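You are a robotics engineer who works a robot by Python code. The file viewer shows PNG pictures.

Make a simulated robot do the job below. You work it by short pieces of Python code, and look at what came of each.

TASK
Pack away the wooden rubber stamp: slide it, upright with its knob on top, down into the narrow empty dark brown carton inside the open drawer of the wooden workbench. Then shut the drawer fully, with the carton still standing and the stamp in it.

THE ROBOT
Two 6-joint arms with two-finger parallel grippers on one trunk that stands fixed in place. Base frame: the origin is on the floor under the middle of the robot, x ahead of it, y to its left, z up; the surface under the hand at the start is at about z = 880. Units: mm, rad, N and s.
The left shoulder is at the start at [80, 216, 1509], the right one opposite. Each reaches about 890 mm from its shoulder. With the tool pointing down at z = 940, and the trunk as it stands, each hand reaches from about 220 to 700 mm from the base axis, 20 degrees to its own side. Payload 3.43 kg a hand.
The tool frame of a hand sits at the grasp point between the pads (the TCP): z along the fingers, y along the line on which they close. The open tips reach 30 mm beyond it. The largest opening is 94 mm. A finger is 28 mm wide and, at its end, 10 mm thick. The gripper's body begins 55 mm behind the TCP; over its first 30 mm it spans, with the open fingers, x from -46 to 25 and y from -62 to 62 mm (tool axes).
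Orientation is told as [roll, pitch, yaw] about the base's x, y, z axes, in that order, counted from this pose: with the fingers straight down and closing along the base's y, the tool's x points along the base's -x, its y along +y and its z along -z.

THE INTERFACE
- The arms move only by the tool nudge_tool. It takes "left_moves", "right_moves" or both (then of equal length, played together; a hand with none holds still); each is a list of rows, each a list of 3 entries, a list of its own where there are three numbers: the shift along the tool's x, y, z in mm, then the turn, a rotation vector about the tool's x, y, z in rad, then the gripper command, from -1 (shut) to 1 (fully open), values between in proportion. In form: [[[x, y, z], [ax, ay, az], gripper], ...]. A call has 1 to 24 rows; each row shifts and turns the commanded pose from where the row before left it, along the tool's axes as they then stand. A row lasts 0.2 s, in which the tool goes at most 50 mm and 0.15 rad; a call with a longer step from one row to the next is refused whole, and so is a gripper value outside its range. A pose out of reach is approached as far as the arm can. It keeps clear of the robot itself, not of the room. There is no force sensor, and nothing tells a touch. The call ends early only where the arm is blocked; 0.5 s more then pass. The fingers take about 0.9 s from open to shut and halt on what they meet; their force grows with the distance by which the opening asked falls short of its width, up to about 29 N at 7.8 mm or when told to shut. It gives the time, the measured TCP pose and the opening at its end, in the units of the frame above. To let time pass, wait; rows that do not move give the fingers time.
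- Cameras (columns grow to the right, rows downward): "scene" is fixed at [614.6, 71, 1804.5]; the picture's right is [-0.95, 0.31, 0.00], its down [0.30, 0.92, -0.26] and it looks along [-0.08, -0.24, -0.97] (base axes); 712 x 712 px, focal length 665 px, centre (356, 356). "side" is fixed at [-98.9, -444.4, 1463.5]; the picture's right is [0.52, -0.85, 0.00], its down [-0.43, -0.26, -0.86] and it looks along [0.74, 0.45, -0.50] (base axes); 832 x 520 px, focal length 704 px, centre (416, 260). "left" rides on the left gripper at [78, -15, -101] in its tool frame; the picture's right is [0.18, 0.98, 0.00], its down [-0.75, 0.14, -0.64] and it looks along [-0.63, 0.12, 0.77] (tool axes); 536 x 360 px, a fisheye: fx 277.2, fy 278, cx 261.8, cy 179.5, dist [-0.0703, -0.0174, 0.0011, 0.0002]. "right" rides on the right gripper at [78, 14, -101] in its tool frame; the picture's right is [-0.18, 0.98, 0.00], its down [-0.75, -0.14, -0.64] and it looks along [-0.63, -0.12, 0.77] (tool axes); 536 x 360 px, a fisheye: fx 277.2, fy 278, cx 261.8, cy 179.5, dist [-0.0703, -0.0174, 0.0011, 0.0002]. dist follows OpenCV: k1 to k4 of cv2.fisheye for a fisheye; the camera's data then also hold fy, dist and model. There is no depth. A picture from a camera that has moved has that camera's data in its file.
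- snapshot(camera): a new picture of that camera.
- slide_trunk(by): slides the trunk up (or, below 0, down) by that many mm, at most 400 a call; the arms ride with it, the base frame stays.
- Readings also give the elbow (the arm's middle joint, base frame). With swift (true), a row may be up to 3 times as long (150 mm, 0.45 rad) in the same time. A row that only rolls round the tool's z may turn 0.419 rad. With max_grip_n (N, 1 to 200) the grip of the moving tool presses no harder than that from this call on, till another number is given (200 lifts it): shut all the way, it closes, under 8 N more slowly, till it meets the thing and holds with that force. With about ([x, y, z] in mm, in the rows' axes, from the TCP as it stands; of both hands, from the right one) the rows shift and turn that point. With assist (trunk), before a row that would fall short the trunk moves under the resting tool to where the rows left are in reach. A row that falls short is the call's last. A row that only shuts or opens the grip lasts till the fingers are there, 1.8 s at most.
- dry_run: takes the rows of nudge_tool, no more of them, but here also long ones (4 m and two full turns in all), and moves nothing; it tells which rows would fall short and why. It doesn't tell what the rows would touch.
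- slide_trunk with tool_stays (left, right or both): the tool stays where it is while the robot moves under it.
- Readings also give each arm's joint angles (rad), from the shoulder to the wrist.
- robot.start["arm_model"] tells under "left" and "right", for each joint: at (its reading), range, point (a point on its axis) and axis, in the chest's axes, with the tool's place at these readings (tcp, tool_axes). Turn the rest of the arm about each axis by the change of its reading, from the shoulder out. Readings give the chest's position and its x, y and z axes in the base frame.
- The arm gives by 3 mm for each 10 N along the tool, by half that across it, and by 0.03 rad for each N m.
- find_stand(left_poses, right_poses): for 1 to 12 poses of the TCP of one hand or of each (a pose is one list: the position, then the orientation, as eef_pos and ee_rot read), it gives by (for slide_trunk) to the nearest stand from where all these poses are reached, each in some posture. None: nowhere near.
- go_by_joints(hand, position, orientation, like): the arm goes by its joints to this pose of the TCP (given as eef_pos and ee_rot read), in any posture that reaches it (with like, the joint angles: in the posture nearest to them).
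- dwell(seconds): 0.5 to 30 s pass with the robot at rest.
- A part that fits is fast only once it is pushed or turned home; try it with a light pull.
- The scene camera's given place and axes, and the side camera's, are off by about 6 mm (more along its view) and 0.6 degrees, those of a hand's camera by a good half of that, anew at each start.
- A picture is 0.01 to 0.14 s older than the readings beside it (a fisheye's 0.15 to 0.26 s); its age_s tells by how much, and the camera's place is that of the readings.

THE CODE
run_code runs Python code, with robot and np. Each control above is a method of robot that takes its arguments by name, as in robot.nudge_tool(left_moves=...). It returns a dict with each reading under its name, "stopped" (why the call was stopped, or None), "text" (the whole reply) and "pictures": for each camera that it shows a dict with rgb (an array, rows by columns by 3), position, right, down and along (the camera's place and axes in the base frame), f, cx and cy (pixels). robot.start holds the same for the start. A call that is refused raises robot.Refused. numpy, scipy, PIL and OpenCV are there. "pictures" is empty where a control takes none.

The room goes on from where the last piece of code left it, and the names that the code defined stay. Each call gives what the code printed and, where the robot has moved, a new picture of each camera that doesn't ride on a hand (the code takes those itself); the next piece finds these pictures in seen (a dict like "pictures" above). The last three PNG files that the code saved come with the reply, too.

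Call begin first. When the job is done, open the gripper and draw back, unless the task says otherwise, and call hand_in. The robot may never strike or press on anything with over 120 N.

Request:
begin()

```text
The code runs in /workdir/runs/start0.
time: 0.0
left_eef_pos: [572.1, 36.9, 1113.2]
left_ee_rot: [0.002, 0.002, 0.0]
left_finger_gap: 93.9
left_joint angles: [-0.349, 0.546, 0.0, 1.461, 0.0, -2.007, 0.349]
left_elbow: [285.5, 141.5, 1218.4]
right_eef_pos: [682.3, -215.1, 1161.1]
right_ee_rot: [0.0, 0.0, -0.001]
right_finger_gap: 94.1
right_joint angles: [0.0, 0.827, 0.0, 1.103, 0.0, -1.93, 0.0]
right_elbow: [372.8, -212.5, 1288.2]
trunk travel left (down, up): [-840.0, 0.0]
chest position: [0.7, -0.4, 1510.0]
chest axes: [[1.0, 0.0, -0.0003], [0.0, 1.0, 0.0], [0.0003, 0.0, 1.0]]
at 0 s; pictures: scene, side
```

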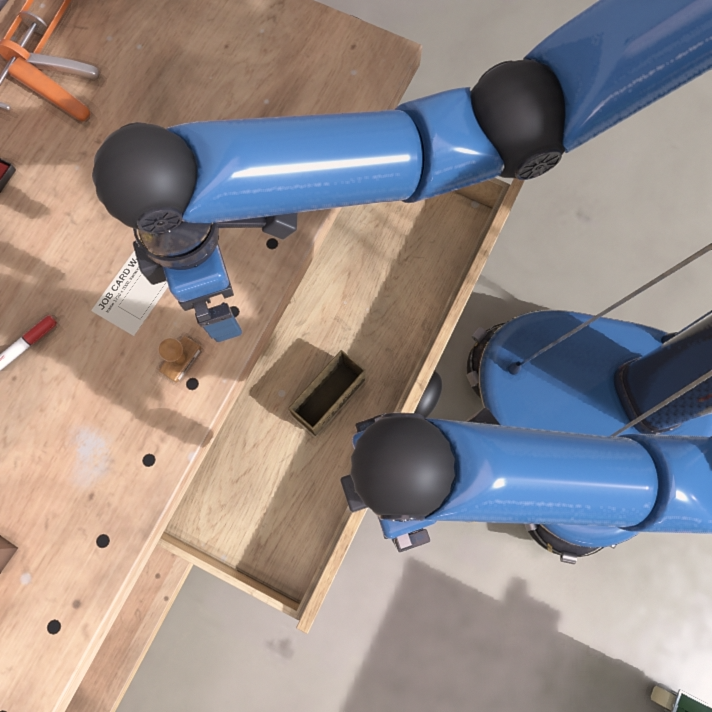

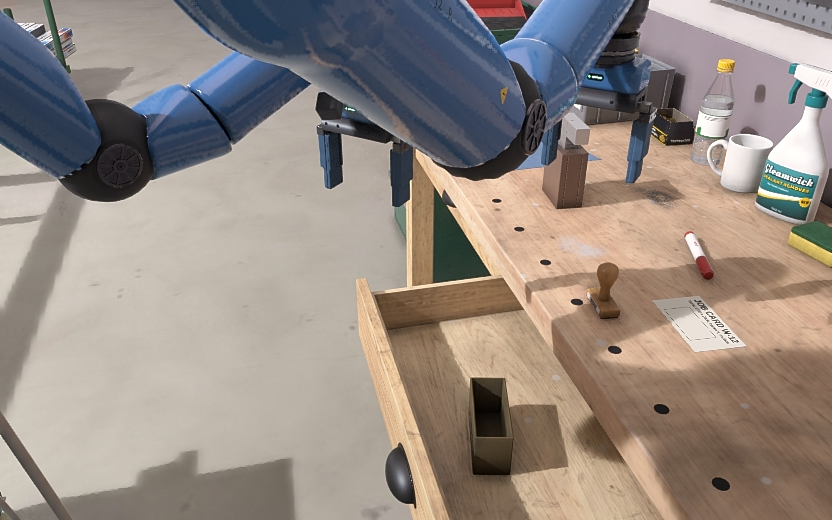

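```python
import numpy as np, cv2
from PIL import Image
print(robot.start.keys())
print(robot.start['arm_model'])
for k,v in robot.start['pictures'].items():
    print(k,{a:b for a,b in v.items() if a!='rgb'})
S0=robot.start['pictures']
def crop(p,box,scale,name):
    im=Image.fromarray(p['rgb'] if isinstance(p,dict) else p).crop(box)
    im=im.resize((im.width*scale,im.height*scale),Image.BICUBIC); im.save(name)
l=robot.snapshot(camera='left'); r=robot.snapshot(camera='right')
print(l.keys())
L0=l['pictures']['left']; R0=r['pictures']['right']
print({a:b for a,b in L0.items() if a!='rgb'})
Image.fromarray(np.vstack([L0['rgb'],R0['rgb']])).resize((1072,1440),Image.BICUBIC).save('hands.png')
crop(S0['scene'],(140,300,400,460),4,'a.png')
crop(S0['side'],(370,240,670,520),4,'b.png')
```

```text
dict_keys(['stopped', 'text', 'time', 'left_eef_pos', 'left_ee_rot', 'left_finger_gap', 'left_joint angles', 'left_elbow', 'right_eef_pos', 'right_ee_rot', 'right_finger_gap', 'right_joint angles', 'right_elbow', 'trunk travel left (down, up)', 'chest position', 'chest axes', 'pictures', 'arm_model'])
{'left': {'at': [-0.34837, 0.54611, 0.0, 1.46154, 0.0, -2.00783, 0.34837], 'range': [[-1.8675, 1.8675], [-1.15192, 2.16421], [0.0, 0.0], [0.03491, 2.56563], [-2.86234, 2.86234], [-2.00713, 2.00713], [-3.00197, 3.00197]], 'point': [[79.5, 215.7, 102.1], [79.5, 215.7, 0.2], [132.6, 196.4, -92.7], [286.3, 140.6, -290.2], [387.5, 103.8, -280.7], [571.4, 37.0, -189.3], [571.4, 37.0, -259.3]], 'axis': [[-0.0003, 0.0, 1.0], [-0.3414, -0.9399, -0.0001], [0.0, 0.0, 0.0], [-0.3414, -0.9399, -0.0001], [-0.8515, 0.3093, -0.4235], [-0.3414, -0.9399, -0.0001], [-0.0003, 0.0, 1.0]], 'slides': [False, False, False, False, False, False, False], 'tcp': [571.5, 37.0, -394.3], 'tool_axes': [[-1.0, 0.0, -0.0003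], [0.0, 1.0, 0.0], [0.0003, 0.0, -1.0]]}, 'right': {'at': [0.0, 0.82694, 0.0, 1.10357, -0.00017, -1.93051, -0.00035], 'range': [[-1.8675, 1.8675], [-1.15192, 2.16421], [0.0, 0.0], [0.03491, 2.56563], [-2.86234, 2.86234], [-2.00713, 2.00713], [-3.00197, 3.00197]], 'point': [[79.5, -215.6, 102.1], [79.5, -215.6, 0.2], [159.6, -215.6, -73.4], [371.4, -215.6, -217.9], [479.5, -215.6, -216.7], [681.6, -215.5, -140.6], [681.6, -215.6, -210.6]], 'axis': [[0.0003, 0.0, -1.0], [0.0001, -1.0, 0.0], [0.0, 0.0, 0.0], [0.0001, -1.0, 0.0], [0.9359, 0.0001, 0.3522], [0.0, -1.0, 0.0003], [0.0003, -0.0003, -1.0]], 'slides': [False, False, False, False, False, False, False], 'tcp': [681.7, -215.6, -345.6], 'tool_axes': [[-1.0, -0.0003, -0.0003], [-0.0003, 1.0, -0.0003], [0.0003, -0.0003, -1.0]]}}
scene {'position': array([ 614.6,   71. , 1804.5]), 'right': array([-0.9494,  0.3141,  0.    ]), 'down': array([ 0.3035,  0.9175, -0.2572]), 'along': array([-0.0808, -0.2442, -0.9664]), 'f': 665.1, 'cx': 356.0, 'cy': 356.0, 'age_s': 0.12}
right {'position': array([ 604.4, -201.5, 1262.7]), 'right': array([ 0.1833,  0.9831, -0.0018]), 'down': array([ 0.7538, -0.1394,  0.6422]), 'along': array([ 0.631 , -0.1189, -0.7666]), 'f': 277.2, 'cx': 261.8, 'cy': 179.5, 'fy': 278.0, 'dist': array([-0.0703, -0.0174,  0.0011,  0.0002]), 'model': 'fisheye', 'age_s': 0.259}
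left {'position': array([ 493.8,   22.5, 1213.9]), 'right': array([-1.842e-01,  9.829e-01,  1.000e-04]), 'down': array([0.7542, 0.1413, 0.6413]), 'along': array([ 0.6303,  0.1182, -0.7673]), 'f': 277.2, 'cx': 261.8, 'cy': 179.5, 'fy': 278.0, 'dist': array([-0.0703, -0.0174,  0.0011,  0.0002]), 'model': 'fisheye', 'age_s': 0.157}
side {'position': array([ -98.9, -444.4, 1463.5]), 'right': array([ 0.522, -0.853,  0.   ]), 'down': array([-0.4297, -0.263 , -0.8638]), 'along': array([ 0.7368,  0.4509, -0.5038]), 'f': 704.2, 'cx': 416.0, 'cy': 260.0, 'age_s': 0.106}
dict_keys(['stopped', 'text', 'taken', 'pictures'])
{'position': array([ 493.8,   22.5, 1213.9]), 'right': array([-1.842e-01,  9.829e-01,  1.000e-04]), 'down': array([0.7542, 0.1413, 0.6413]), 'along': array([ 0.6303,  0.1182, -0.7673]), 'f': 277.2, 'cx': 261.8, 'cy': 179.5, 'fy': 278.0, 'dist': array([-0.0703, -0.0174,  0.0011,  0.0002]), 'model': 'fisheye', 'age_s': 0.157}
at 0 s; pictures: hands.png, a.png, b.png
```

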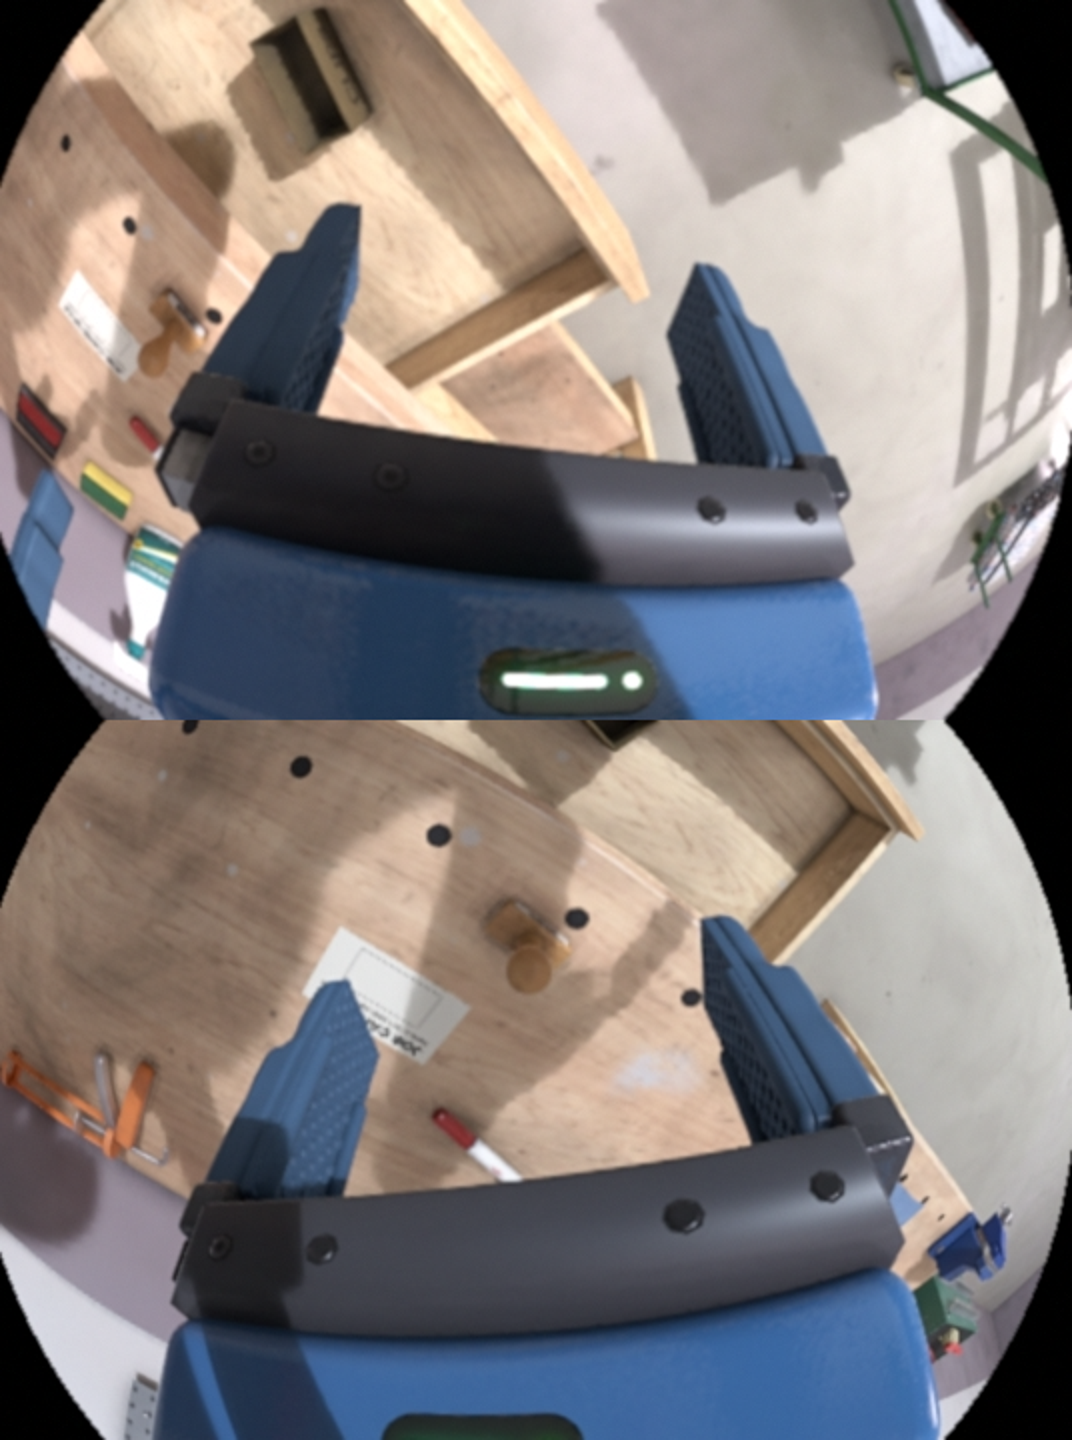

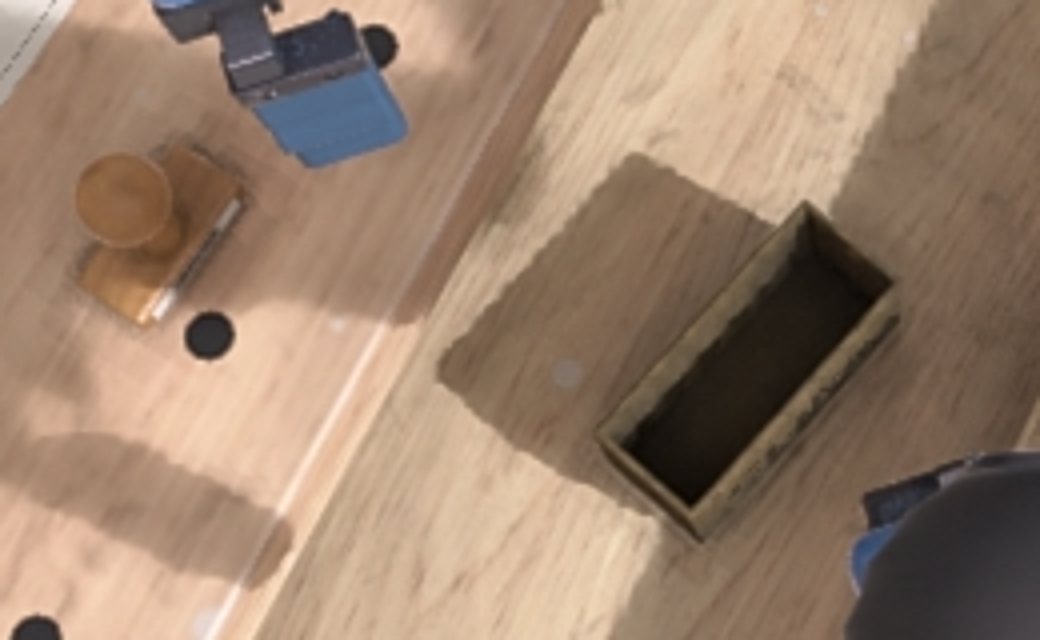

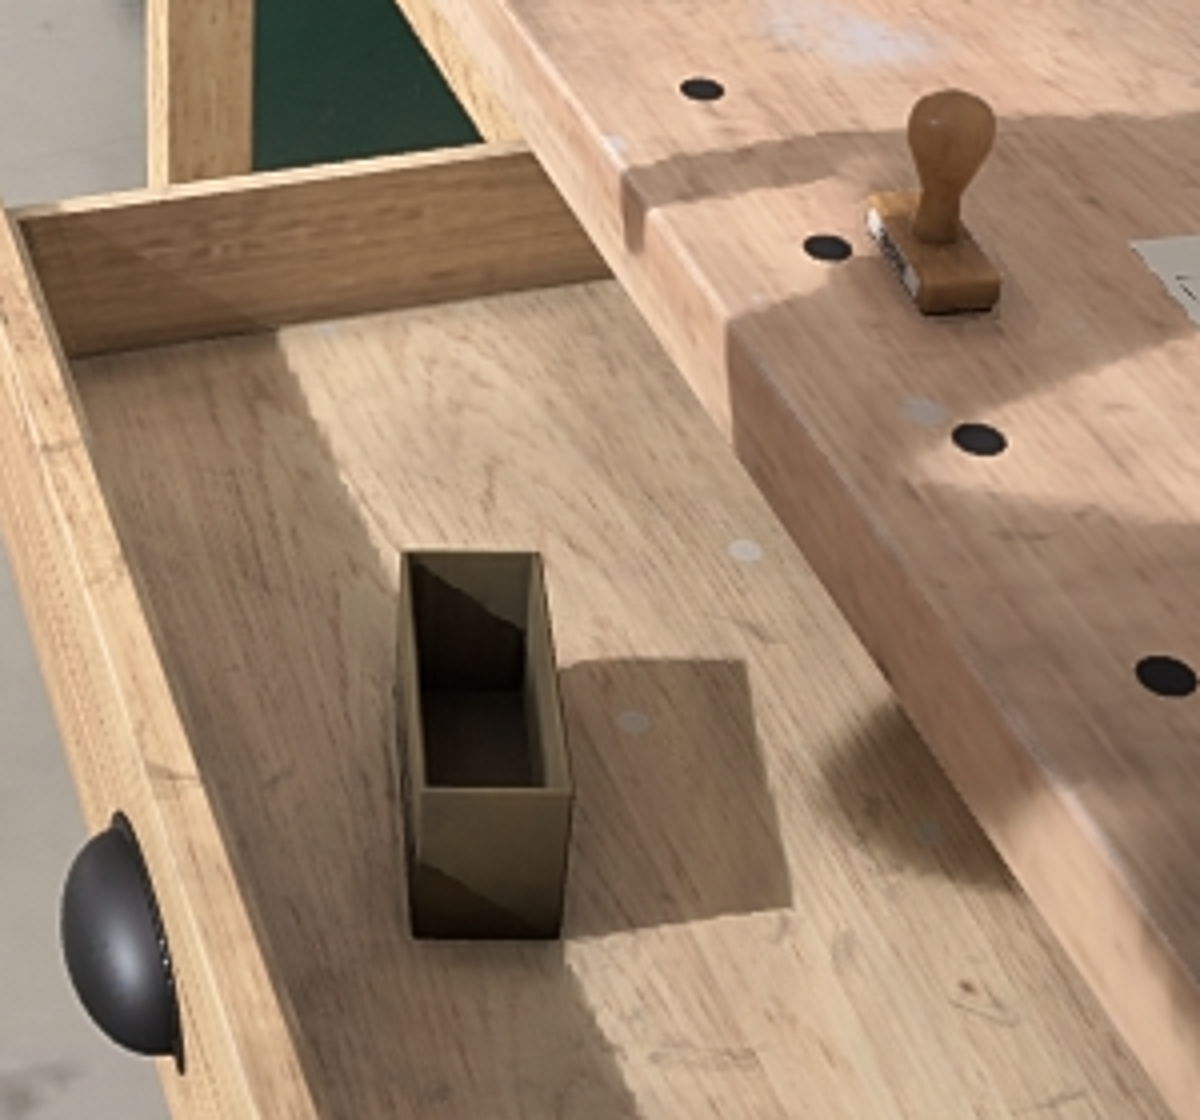

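```python
from scipy.spatial.transform import Rotation as Rot
from scipy.optimize import least_squares
def axes(p): 
    M=np.array([p['right'],p['down'],p['along']],float)
    U,_,Vt=np.linalg.svd(M); return U@Vt
def ray(p,uv):
    u,v=uv
    if p.get('model')=='fisheye':
        x=(u-p['cx'])/p['f']; y=(v-p['cy'])/p['fy']
        td=np.hypot(x,y); k=p['dist']; t=td
        for _ in range(30):
            f=t*(1+k[0]*t**2+k[1]*t**4+k[2]*t**6+k[3]*t**8)-td
            df=1+3*k[0]*t**2+5*k[1]*t**4+7*k[2]*t**6+9*k[3]*t**8
            t-=f/df
        d=np.array([x/td*np.sin(t),y/td*np.sin(t),np.cos(t)]) if td>1e-9 else np.array([0,0,1.])
    else:
        d=np.array([(u-p['cx'])/p['f'],(v-p['cy'])/p['f'],1.]); d/=np.linalg.norm(d)
    return np.array(p['position'],float), axes(p).T@d
def proj(p,X):
    c=axes(p)@(np.array(X,float)-p['position'])
    if p.get('model')=='fisheye':
        r=np.hypot(c[0],c[1]); t=np.arctan2(r,c[2]); k=p['dist']
        td=t*(1+k[0]*t**2+k[1]*t**4+k[2]*t**6+k[3]*t**8)
        return np.array([p['cx']+p['f']*td*c[0]/r,p['cy']+p['fy']*td*c[1]/r])
    return np.array([p['cx']+p['f']*c[0]/c[2],p['cy']+p['f']*c[1]/c[2]])
def onz(p,uv,z):
    o,d=ray(p,uv); return o+d*(z-o[2])/d[2]
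def tri(obs):
    A=np.zeros((3,3)); b=np.zeros(3); rs=[]
    for p,uv in obs:
        o,d=ray(p,uv); P=np.eye(3)-np.outer(d,d); A+=P; b+=P@o; rs.append((o,P))
    X=np.linalg.solve(A,b)
    return X,[round(float(np.linalg.norm(P@(X-o))),1) for o,P in rs]
np.set_printoptions(precision=1,suppress=True,linewidth=160)
sc,sd=S0['scene'],S0['side']
A=lambda x,y:(140+x/4-.5,300+y/4-.5)
B=lambda x,y:(370+x/4-.5,240+y/4-.5)
pts={'c_farL':((692,512),(402,552)),'c_farR':((598,435),(540,553)),'c_nearR':((808,202),(572,792)),'c_nearL':((897,283),(421,790)),
 'hole':((209,335),(827,247)),'hole2':((374,46),(978,438)),'hole0':((36,640),(701,89)),'knobtop':((122,198),(951,105)),'spot':((566,374),(632,721))}
for k,(a,b) in pts.items():
    print(k,*tri([(sc,A(*a)),(sd,B(*b))]))
print('drawer far front corner',*tri([(sc,(303,631)),(sd,(357,280))]))
for uv in [(303,631),(310,629),(523,180),(163,537),(299,615),(432,400)]:
    print(uv,onz(sc,uv,820))
for uv in [(60,712),(163,537),(310,250),(421,47)]:
    print(uv,onz(sc,uv,880))
```

```text
c_farL [627.4 -95.2 797.6] [2.4, 2.4]
c_farR [ 653.7 -136.5  796.2] [0.8, 0.8]
c_nearR [ 548.2 -198.5  797.6] [1.5, 1.5]
c_nearL [ 524.8 -156.   796.4] [2.4, 2.4]
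hole [ 769.7 -194.2  885.1] [2.4, 2.4]
hole2 [ 685.1 -278.9  885.9] [2.9, 2.9]
hole0 [ 853.4 -109.3  885. ] [2.1, 2.1]
knobtop [ 774.  -229.   954.7] [1.3, 1.3]
spot [ 660.6 -177.4  729.1] [2.5, 2.5]
drawer far front corner [722.7 173.5 827.2] [2.7, 2.7]
(303, 631) [725.1 172.1 820. ]
(310, 629) [715.1 172.7 820. ]
(523, 180) [ 176.8 -376.3  820. ]
(163, 537) [878.  -10.4 820. ]
(299, 615) [724.2 150.5 820. ]
(432, 400) [445.2 -76.8 820. ]
(60, 712) [1036.8  160.7  880. ]
(163, 537) [862.   -5.4 880. ]
(310, 250) [ 551.2 -340.7  880. ]
(421, 47) [ 271.2 -627.4  880. ]
at 0 s; pictures: none, as the robot has not moved
```

```python
R00=np.diag([-1.,1,-1])
def rpy2R(r): return Rot.from_euler('xyz',r).as_matrix()@R00
def R2rpy(R): return Rot.from_matrix(R@R00).as_euler('xyz')
state=dict(robot.start)
grip={'left':1.0,'right':1.0}
def upd(r):
    global state
    for k,v in r.items():
        if k not in('pictures',): state[k]=v
    return r
def pose(h): return np.array(state[h+'_eef_pos'],float), rpy2R(state[h+'_ee_rot'])
def rows_between(p0,R0,p1,R1,g,step=25,astep=0.1,n=None,ease=False):
    rv=Rot.from_matrix(R0.T@R1).as_rotvec()
    if n is None: n=max(1,int(np.ceil(np.linalg.norm(p1-p0)/step)),int(np.ceil(np.linalg.norm(rv)/astep)))
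    s=np.linspace(0,1,n+1)
    if ease: s=(1-np.cos(np.pi*s))/2
    rows=[]
    for i in range(n):
        Rc=R0@Rot.from_rotvec(rv*s[i]).as_matrix()
        ds=s[i+1]-s[i]
        rows.append([[float(x) for x in Rc.T@((p1-p0)*ds)],[float(x) for x in rv*ds],float(g)])
    return rows
def show(h=None):
    for hh in ([h] if h else ['left','right']):
        print(hh,'pos',state[hh+'_eef_pos'],'rot',state[hh+'_ee_rot'],'gap',state[hh+'_finger_gap'],'elbow',state[hh+'_elbow'],'q',state[hh+'_joint angles'])
    print(' t',state['time'],'chest',state['chest position'],'stopped',state['stopped'])
def move(h,p=None,rpy=None,R=None,g=None,step=25,astep=0.1,dry=False,n=None,ease=False,**kw):
    p0,Ra=pose(h)
    p1=p0 if p is None else np.array(p,float)
    R1=R if R is not None else (Ra if rpy is None else rpy2R(rpy))
    gg=grip[h] if g is None else g
    rows=rows_between(p0,Ra,p1,R1,gg,step,astep,n,ease)
    if dry:
        r=robot.dry_run(**{h+'_moves':rows[:24] if len(rows)<=24 else rows_between(p0,Ra,p1,R1,gg,n=24)}); print(r['text']); return r
    grip[h]=gg
    for i in range(0,len(rows),24):
        r=upd(robot.nudge_tool(**{h+'_moves':rows[i:i+24]},**kw))
        if r['stopped']: print('STOPPED',r['stopped']); break
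    show(h); return r
def snap(c): return robot.snapshot(camera=c)['pictures'][c]
for P in ([[772,-226,945,0,0,-1.0],[588,-146,790,0,0,-1.0],[588,-146,1000,0,0,-1.0],[772,-226,1020,0,0,-1.0]],
          [[772,-226,945,0,0,2.1],[588,-146,790,0,0,2.1]]):
    print(robot.find_stand(right_poses=P)['text'])
move('left',[420,380,1200],dry=True)
```

```text
by: None
by: None
left hand would fall short: row 1, 2, 3, 4, 5, 6, 7, 8, 9, 10, 11, 12, 13, 14, 15, 16 (row 1: joint 5 at its end (1 is at the shoulder); short by 21.0 mm and 0.0 rad; no clear posture reaches the last pose from here; it does with the tool turned by [0.367, -0.367, 0.0] rad about the base axes; with assist the robot looks for a place from which the rows are in reach)
at 0 s; pictures: scene, side
```

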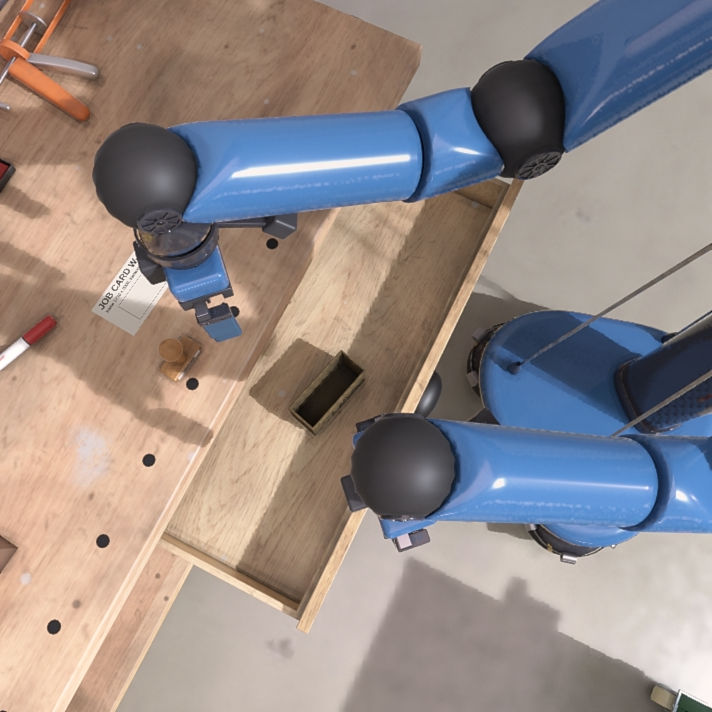

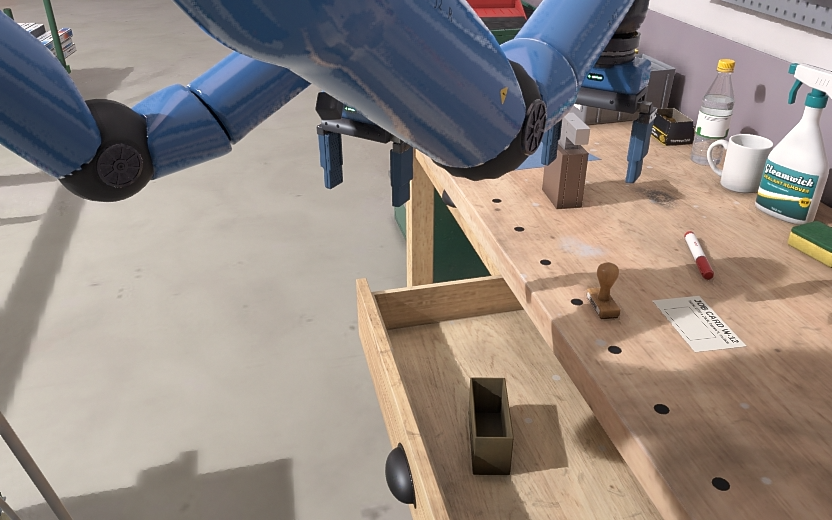

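```python
AM=robot.start['arm_model']
def fk(h,q,chest=(0.7,-0.4,1510.)):
    m=AM[h]; R=np.eye(3); t=np.zeros(3); P=[]
    for i in range(7):
        a=np.array(m['axis'][i]); p=np.array(m['point'][i]); P.append(R@p+t+chest)
        if np.linalg.norm(a)<.5: continue
        Ri=Rot.from_rotvec(a/np.linalg.norm(a)*(q[i]-m['at'][i])).as_matrix()
        t=R@(p-Ri@p)+t; R=R@Ri
    return R@np.array(m['tcp'])+t+chest, R@np.array(m['tool_axes']).T, P
def ik(h,p,R,cz,q0=None):
    m=AM[h]; idx=[0,1,3,4,5,6]; q0=np.array(state[h+'_joint angles'] if q0 is None else q0,float)
    lo=np.array([m['range'][i][0] for i in idx]); hi=np.array([m['range'][i][1] for i in idx])
    def f(x):
        q=np.zeros(7); q[idx]=x; a,b,_=fk(h,q,np.array([.7,-.4,cz]))
        return np.r_[a-p,200*Rot.from_matrix(b.T@R).as_rotvec()]
    s=least_squares(f,np.clip(q0[idx],lo+1e-3,hi-1e-3),bounds=(lo,hi))
    q=np.zeros(7); q[idx]=s.x
    return q,np.linalg.norm(s.fun),fk(h,q,np.array([.7,-.4,cz]))[2][3]
def Ryt(yaw,tilt): return rpy2R([0,-np.radians(tilt),np.radians(yaw)])
print(Ryt(-57,15).round(2)*100)
for tilt in (10,12,15,20):
    for cz in (1150,1200,1250,1300):
        q,e,el=ik('right',np.array([772,-226,942.]),Ryt(-57,tilt),cz)
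        print(tilt,cz,np.degrees(q),round(e,1),el)
print(robot.find_stand(right_poses=[[772,-226,942,0,-.26,-1.0]])['text'])
q,e,el=ik('left',np.array([480,520,1113.]),Ryt(35,0),1510); print(np.degrees(q),e,el)
```

```text
[[-53.  84.  14.]
 [ 81.  54. -22.]
 [-26.   0. -97.]]
10 1150 [  -1.7   73.8    0.    33.4   -8.7 -101.9   56.5] 0.0 [ 438.5 -205.4 1084.8]
10 1200 [ -1.7  70.6   0.   31.2  -8.6 -96.5  57.3] 0.0 [ 434.3 -205.5 1115. ]
10 1250 [ -1.7  70.1   0.   23.3  -8.5 -88.2  58.6] 0.0 [ 433.5 -205.6 1161.7]
10 1300 [ -1.7  71.    0.   12.5  -8.7 -77.4  60.1] 4.7 [ 434.8 -205.6 1217.2]
12 1150 [  -2.2   72.2    0.    36.6  -10.5 -102.4   56.4] 0.0 [ 436.5 -202.3 1075.1]
12 1200 [ -2.2  68.9   0.   34.5 -10.4 -97.1  57.4] 0.0 [ 431.5 -202.5 1104.6]
12 1250 [ -2.2  67.6   0.   28.2 -10.3 -89.7  58.7] 0.0 [ 429.3 -202.6 1146.7]
12 1300 [ -2.2  70.8   0.   12.5 -10.5 -76.9  61. ] 2.4 [ 434.5 -202.4 1216.3]
15 1150 [  -3.    70.2    0.    40.5  -13.3 -102.7   56.1] 0.0 [ 433.4 -197.6 1062.4]
15 1200 [ -3.   66.8   0.   38.6 -13.1 -97.5  57.4] 0.0 [ 427.5 -197.9 1091.5]
15 1250 [ -3.   65.    0.   33.3 -12.9 -90.7  59. ] 0.0 [ 423.9 -198.1 1130.6]
15 1300 [ -3.   67.3   0.   19.4 -13.2 -79.4  61.6] 0.0 [ 428.5 -197.9 1194.8]
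20 1150 [  -4.3   67.3    0.    45.7  -17.9 -102.5   55.8] 0.0 [ 427.9 -190.  1044.4]
20 1200 [ -4.3  63.8   0.   43.9 -17.6 -97.4  57.4] 0.0 [ 420.9 -190.6 1073.4]
20 1250 [ -4.3  61.6   0.   39.3 -17.4 -91.   59.4] 0.0 [ 415.9 -190.9 1110.7]
20 1300 [ -4.3  61.7   0.   30.1 -17.6 -82.3  62.2] 0.0 [ 416.1 -190.9 1161.2]
by: None
[  37.3   27.3    0.    89.1   -0.  -115.    -2.3] 7.248490887945367 [ 238.8  336.1 1205.3]
at 0 s; pictures: scene, side
```

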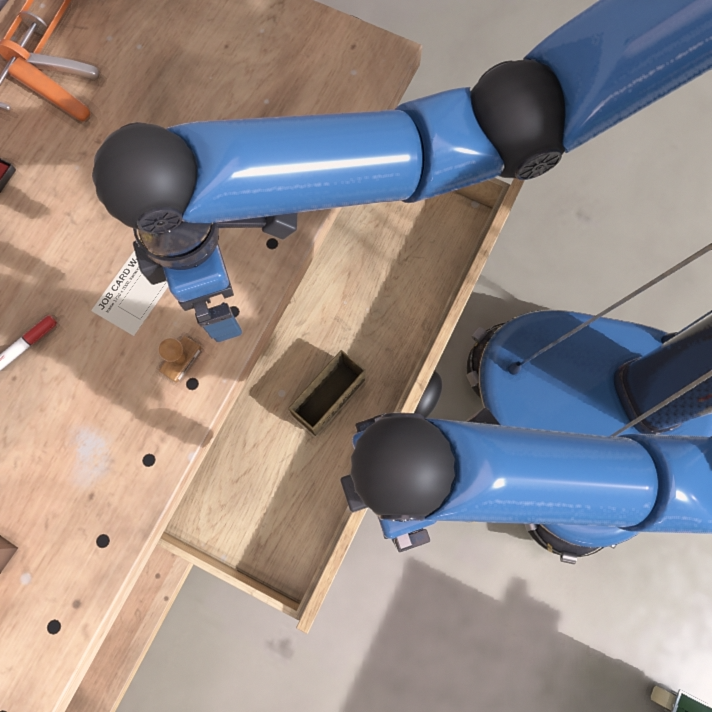

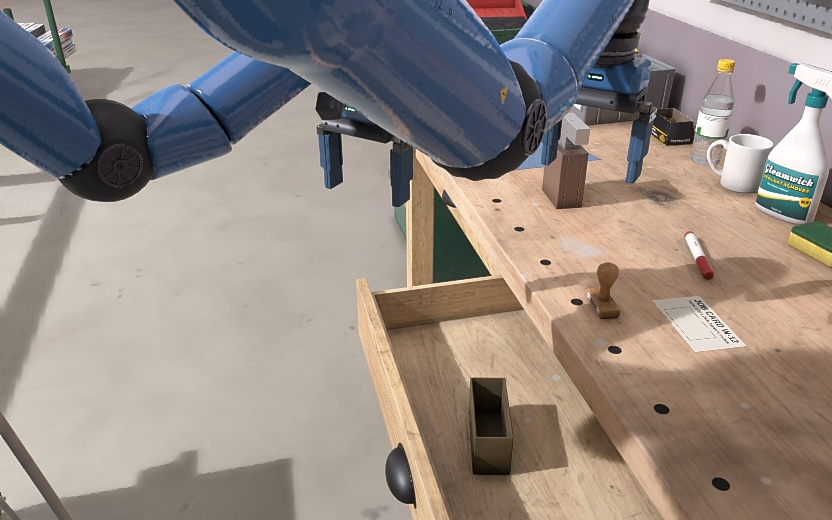

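```python
r=move('left',[600,330,1105],R=Ryt(12,10),dry=True)
if 'short' not in r['text']:
    move('left',[600,330,1105],R=Ryt(12,10),step=35)
for t in (0.2,0.26,0.35,0.45):
    print(t,robot.find_stand(right_poses=[[772,-226,942,0,-t,-1.0]])['text'],robot.find_stand(right_poses=[[772,-226,942,0,-t,0]])['text'])
print(robot.find_stand(right_poses=[[588,-146,790,0,0,-1.0]])['text'])
```

```text
every row is in reach
left pos [599.3, 330.5, 1104.9] rot [-0.005, -0.176, 0.209] gap 93.9 elbow [269.2, 256.6, 1201.5] q [0.22, 0.461, 0.0, 1.567, 0.009, -1.852, -0.01]
 t 2.5 chest [0.8, -0.6, 1510.0] stopped None
0.2 by: None by: None
0.26 by: None by: -300.0
0.35 by: None by: -300.0
0.45 by: -400.0 by: -300.0
by: -300.0
at 2 s; pictures: scene, side
```

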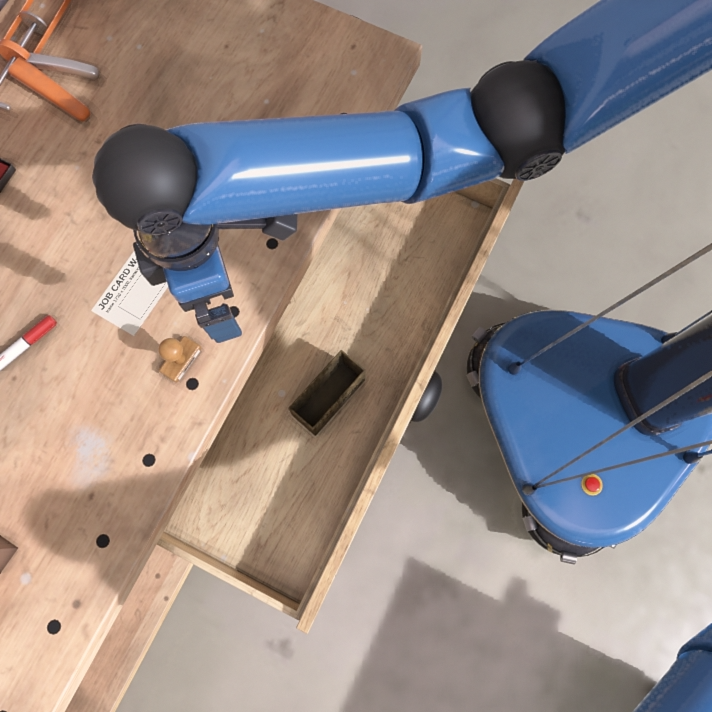

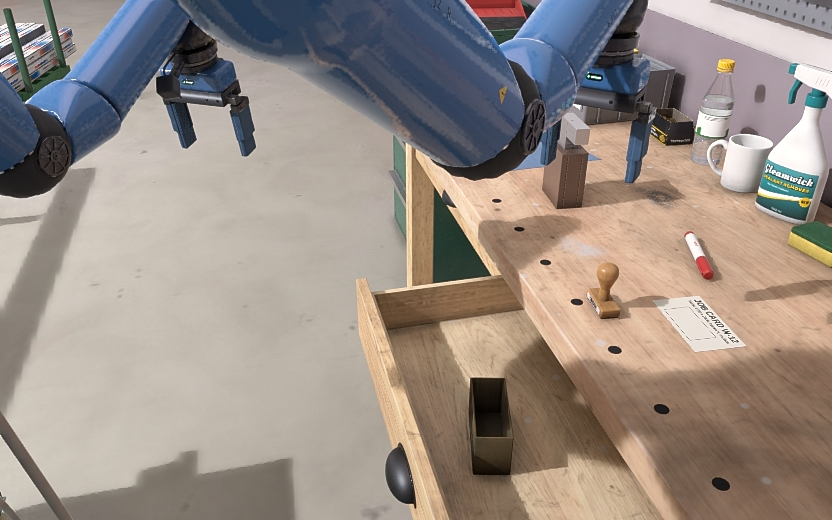

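```python
move('right',[700,-215,1170],R=Ryt(-57,15),astep=0.12)
V=[]
def look(h='right'):
    p=snap(h); p['tcp']=pose(h); p['gap']=state[h+'_finger_gap']; V.append(p); return p
p=look()
r=upd(robot.slide_trunk(by=-130)); show()
p2=look()
Image.fromarray(np.vstack([p['rgb'],p2['rgb']])).resize((1072,1440),Image.BICUBIC).save('hands.png')
```

```text
right pos [700.5, -214.4, 1170.6] rot [-0.001, -0.263, -0.991] gap 94.1 elbow [362.1, -191.7, 1279.3] q [-0.075, 0.796, 0.0, 1.169, -0.236, -1.827, 0.99]
 t 4.7 chest [0.8, -0.1, 1510.0] stopped None
left pos [598.9, 330.0, 975.5] rot [-0.005, -0.176, 0.209] gap 93.9 elbow [268.4, 257.6, 1069.5] q [0.22, 0.459, 0.0, 1.571, 0.007, -1.854, -0.009]
right pos [700.1, -215.4, 1041.3] rot [-0.001, -0.263, -0.991] gap 94.1 elbow [363.1, -196.4, 1151.0] q [-0.075, 0.798, 0.0, 1.168, -0.237, -1.829, 0.991]
 t 6.8 chest [0.1, -0.1, 1378.2] stopped None
at 7 s; pictures: scene, side, hands.png
```

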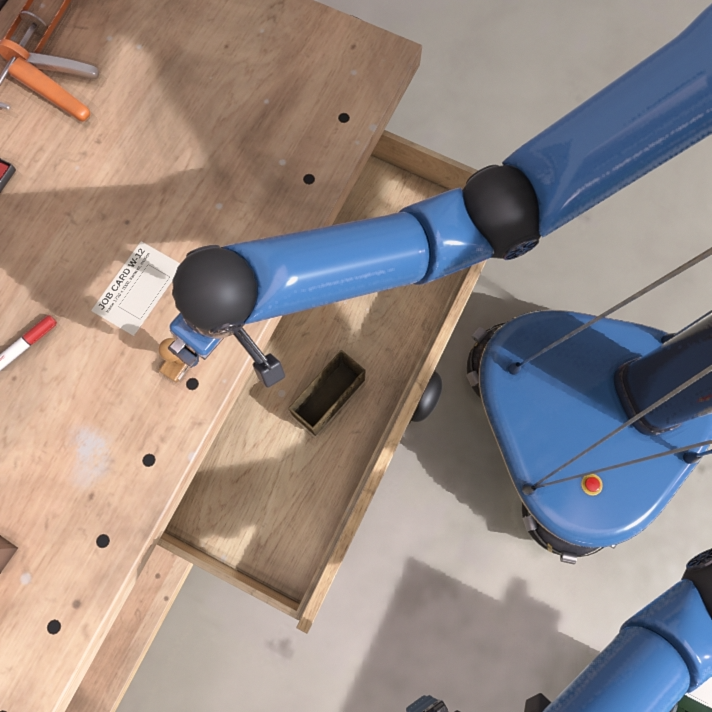

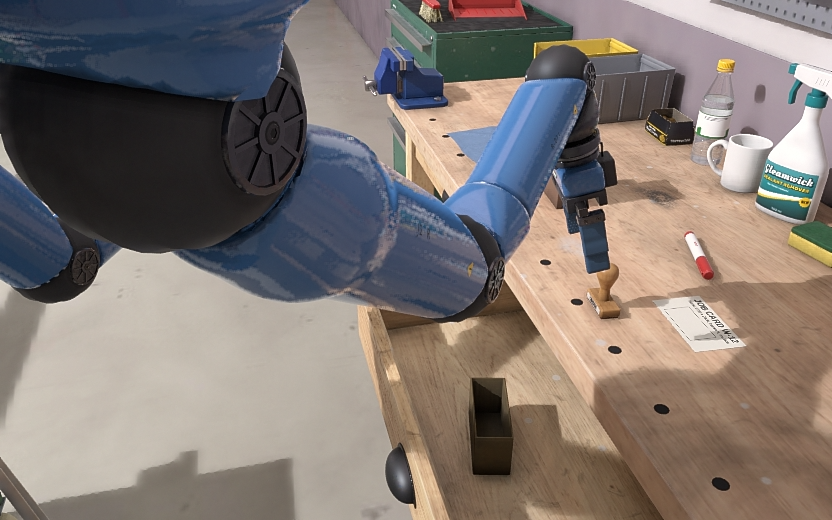

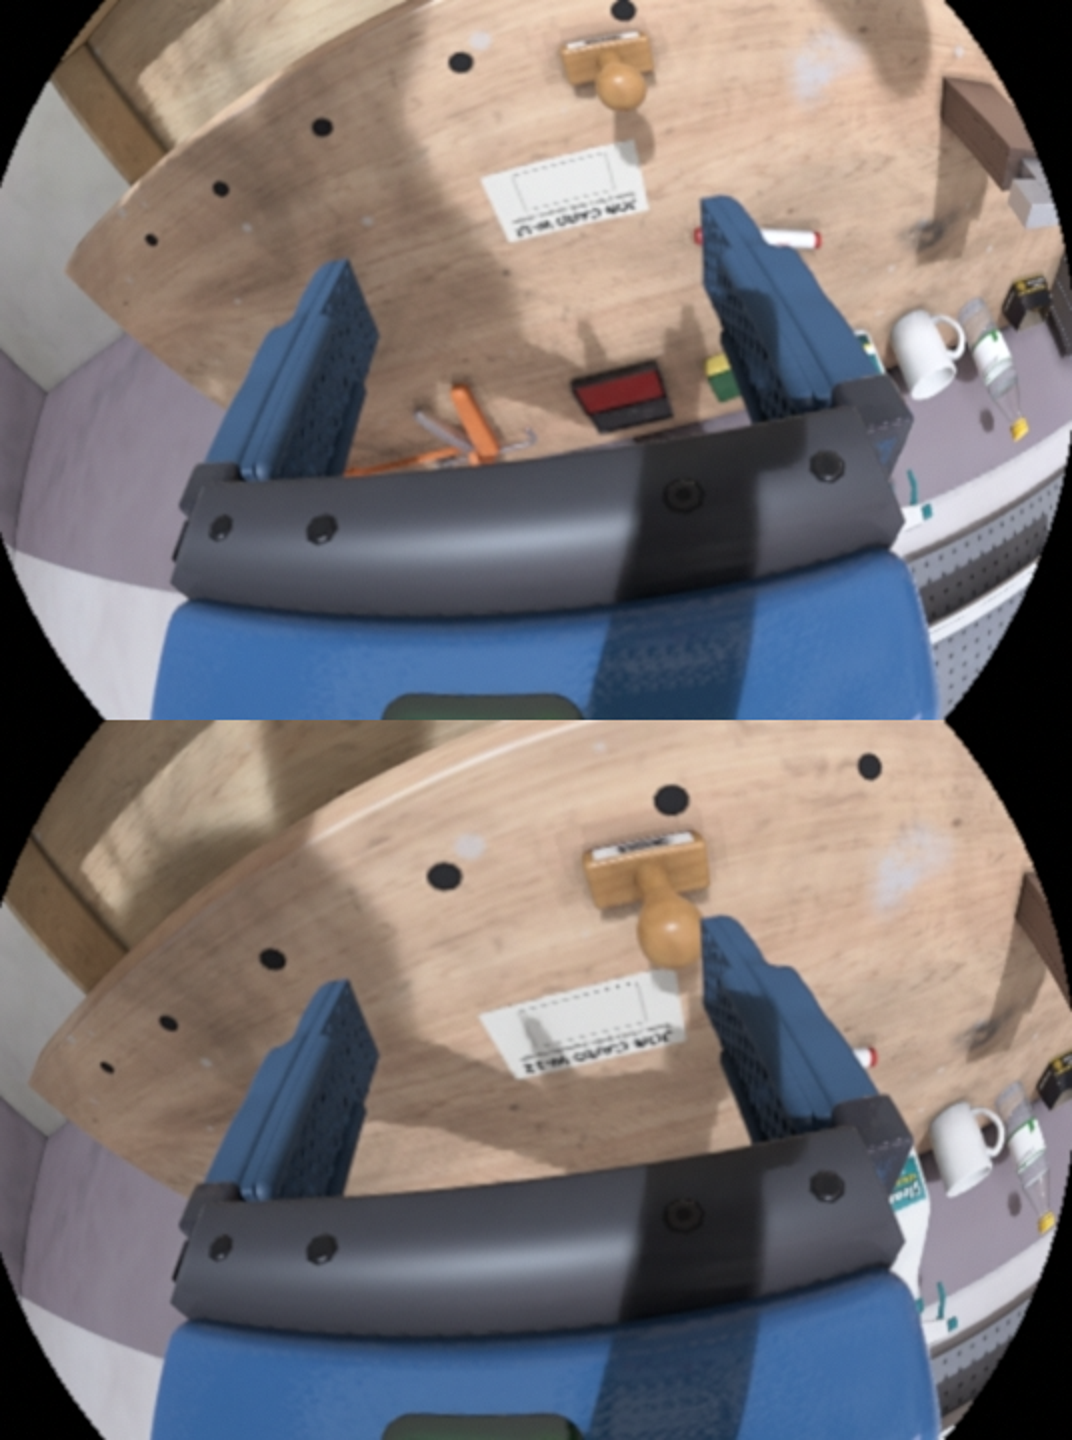

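```python
r=upd(robot.slide_trunk(by=-110,tool_stays='right')); show()
move('right',[745,-200,1020],R=Ryt(-57,15))
p3=look()
move('right',[720,-160,1020],R=Ryt(-57,5))
p4=look()
Image.fromarray(np.vstack([p3['rgb'],p4['rgb']])).resize((1072,1440),Image.BICUBIC).save('hands.png')
```

```text
left pos [600.6, 330.0, 897.1] rot [-0.005, -0.176, 0.209] gap 93.9 elbow [269.1, 256.8, 990.4] q [0.218, 0.457, 0.0, 1.567, 0.007, -1.847, -0.009]
right pos [700.1, -215.5, 1041.6] rot [-0.001, -0.263, -0.991] gap 94.1 elbow [384.5, -192.9, 1101.3] q [-0.075, 0.887, 0.0, 1.246, -0.251, -1.993, 0.948]
 t 8.8 chest [-0.4, -0.8, 1301.5] stopped None
right pos [745.2, -198.8, 1019.5] rot [-0.004, -0.263, -0.993] gap 94.1 elbow [405.8, -184.3, 1144.7] q [-0.094, 1.019, 0.0, 0.904, -0.237, -1.794, 1.018]
 t 9.7 chest [1.6, -0.7, 1300.7] stopped None
right pos [718.8, -162.4, 1020.9] rot [0.002, -0.088, -0.999] gap 94.1 elbow [404.1, -179.4, 1138.8] q [-0.108, 1.0, 0.0, 0.965, -0.08, -1.923, 1.077]
 t 10.6 chest [1.2, -0.8, 1300.7] stopped None
at 11 s; pictures: scene, side, hands.png
```

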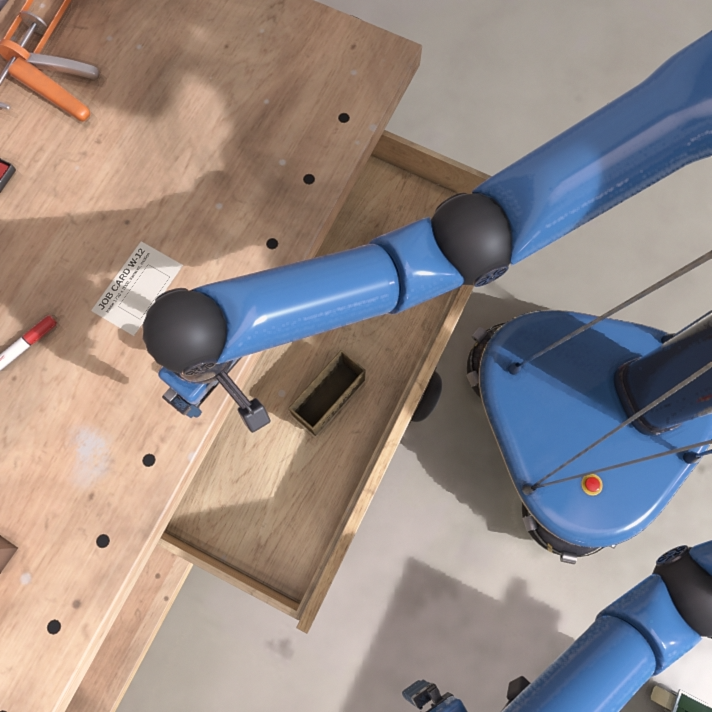

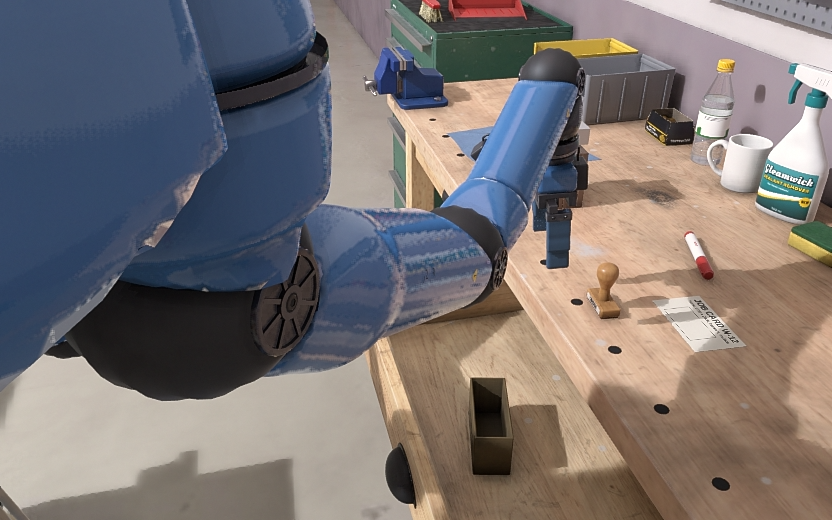

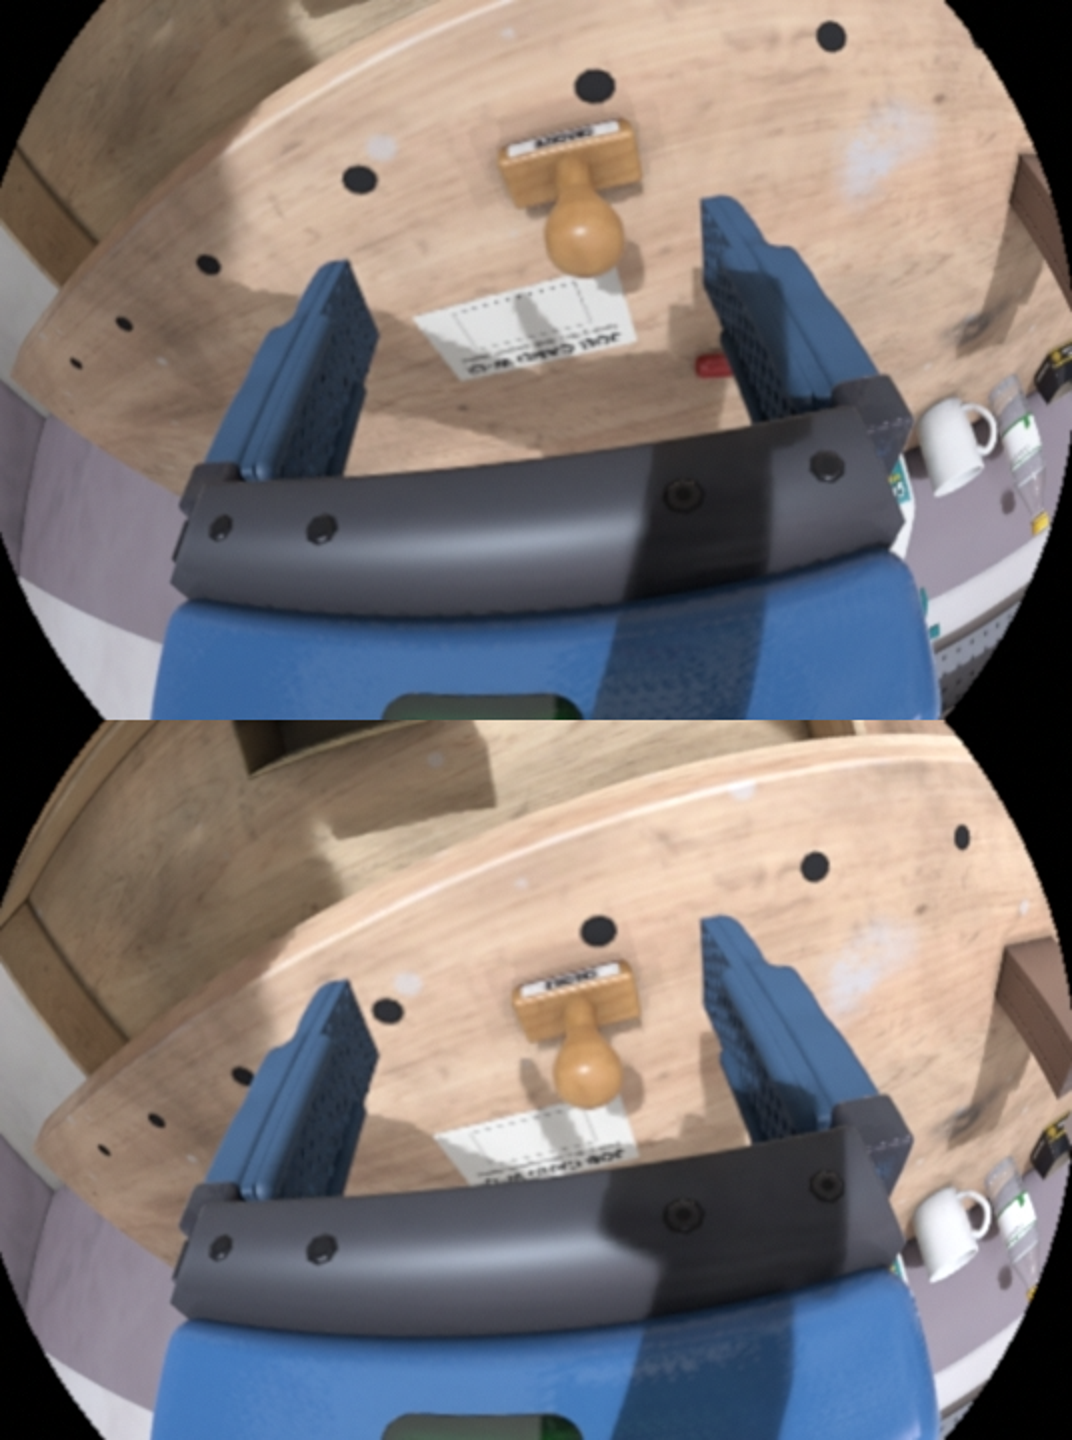

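```python
move('right',[640,-190,960],R=Ryt(-57,5))
p5=look()
move('right',[592,-155,900],R=Ryt(-57,5))
p6=look()
Image.fromarray(np.vstack([p5['rgb'],p6['rgb']])).resize((1072,1440),Image.BICUBIC).save('hands.png')
```

```text
right pos [664.4, -181.5, 975.9] rot [0.002, -0.088, -0.999] gap 94.1 elbow [359.7, -192.0, 1067.9] q [-0.086, 0.77, 0.0, 1.281, -0.082, -2.005, 1.047]
 t 11.7 chest [1.1, -1.1, 1300.7] stopped None
right pos [594.3, -153.9, 900.7] rot [0.004, -0.09, -0.989] gap 94.1 elbow [282.3, -182.9, 1000.4] q [-0.152, 0.501, 0.0, 1.513, -0.086, -1.972, 1.108]
 t 13.2 chest [1.1, -0.9, 1300.7] stopped None
at 13 s; pictures: scene, side, hands.png
```

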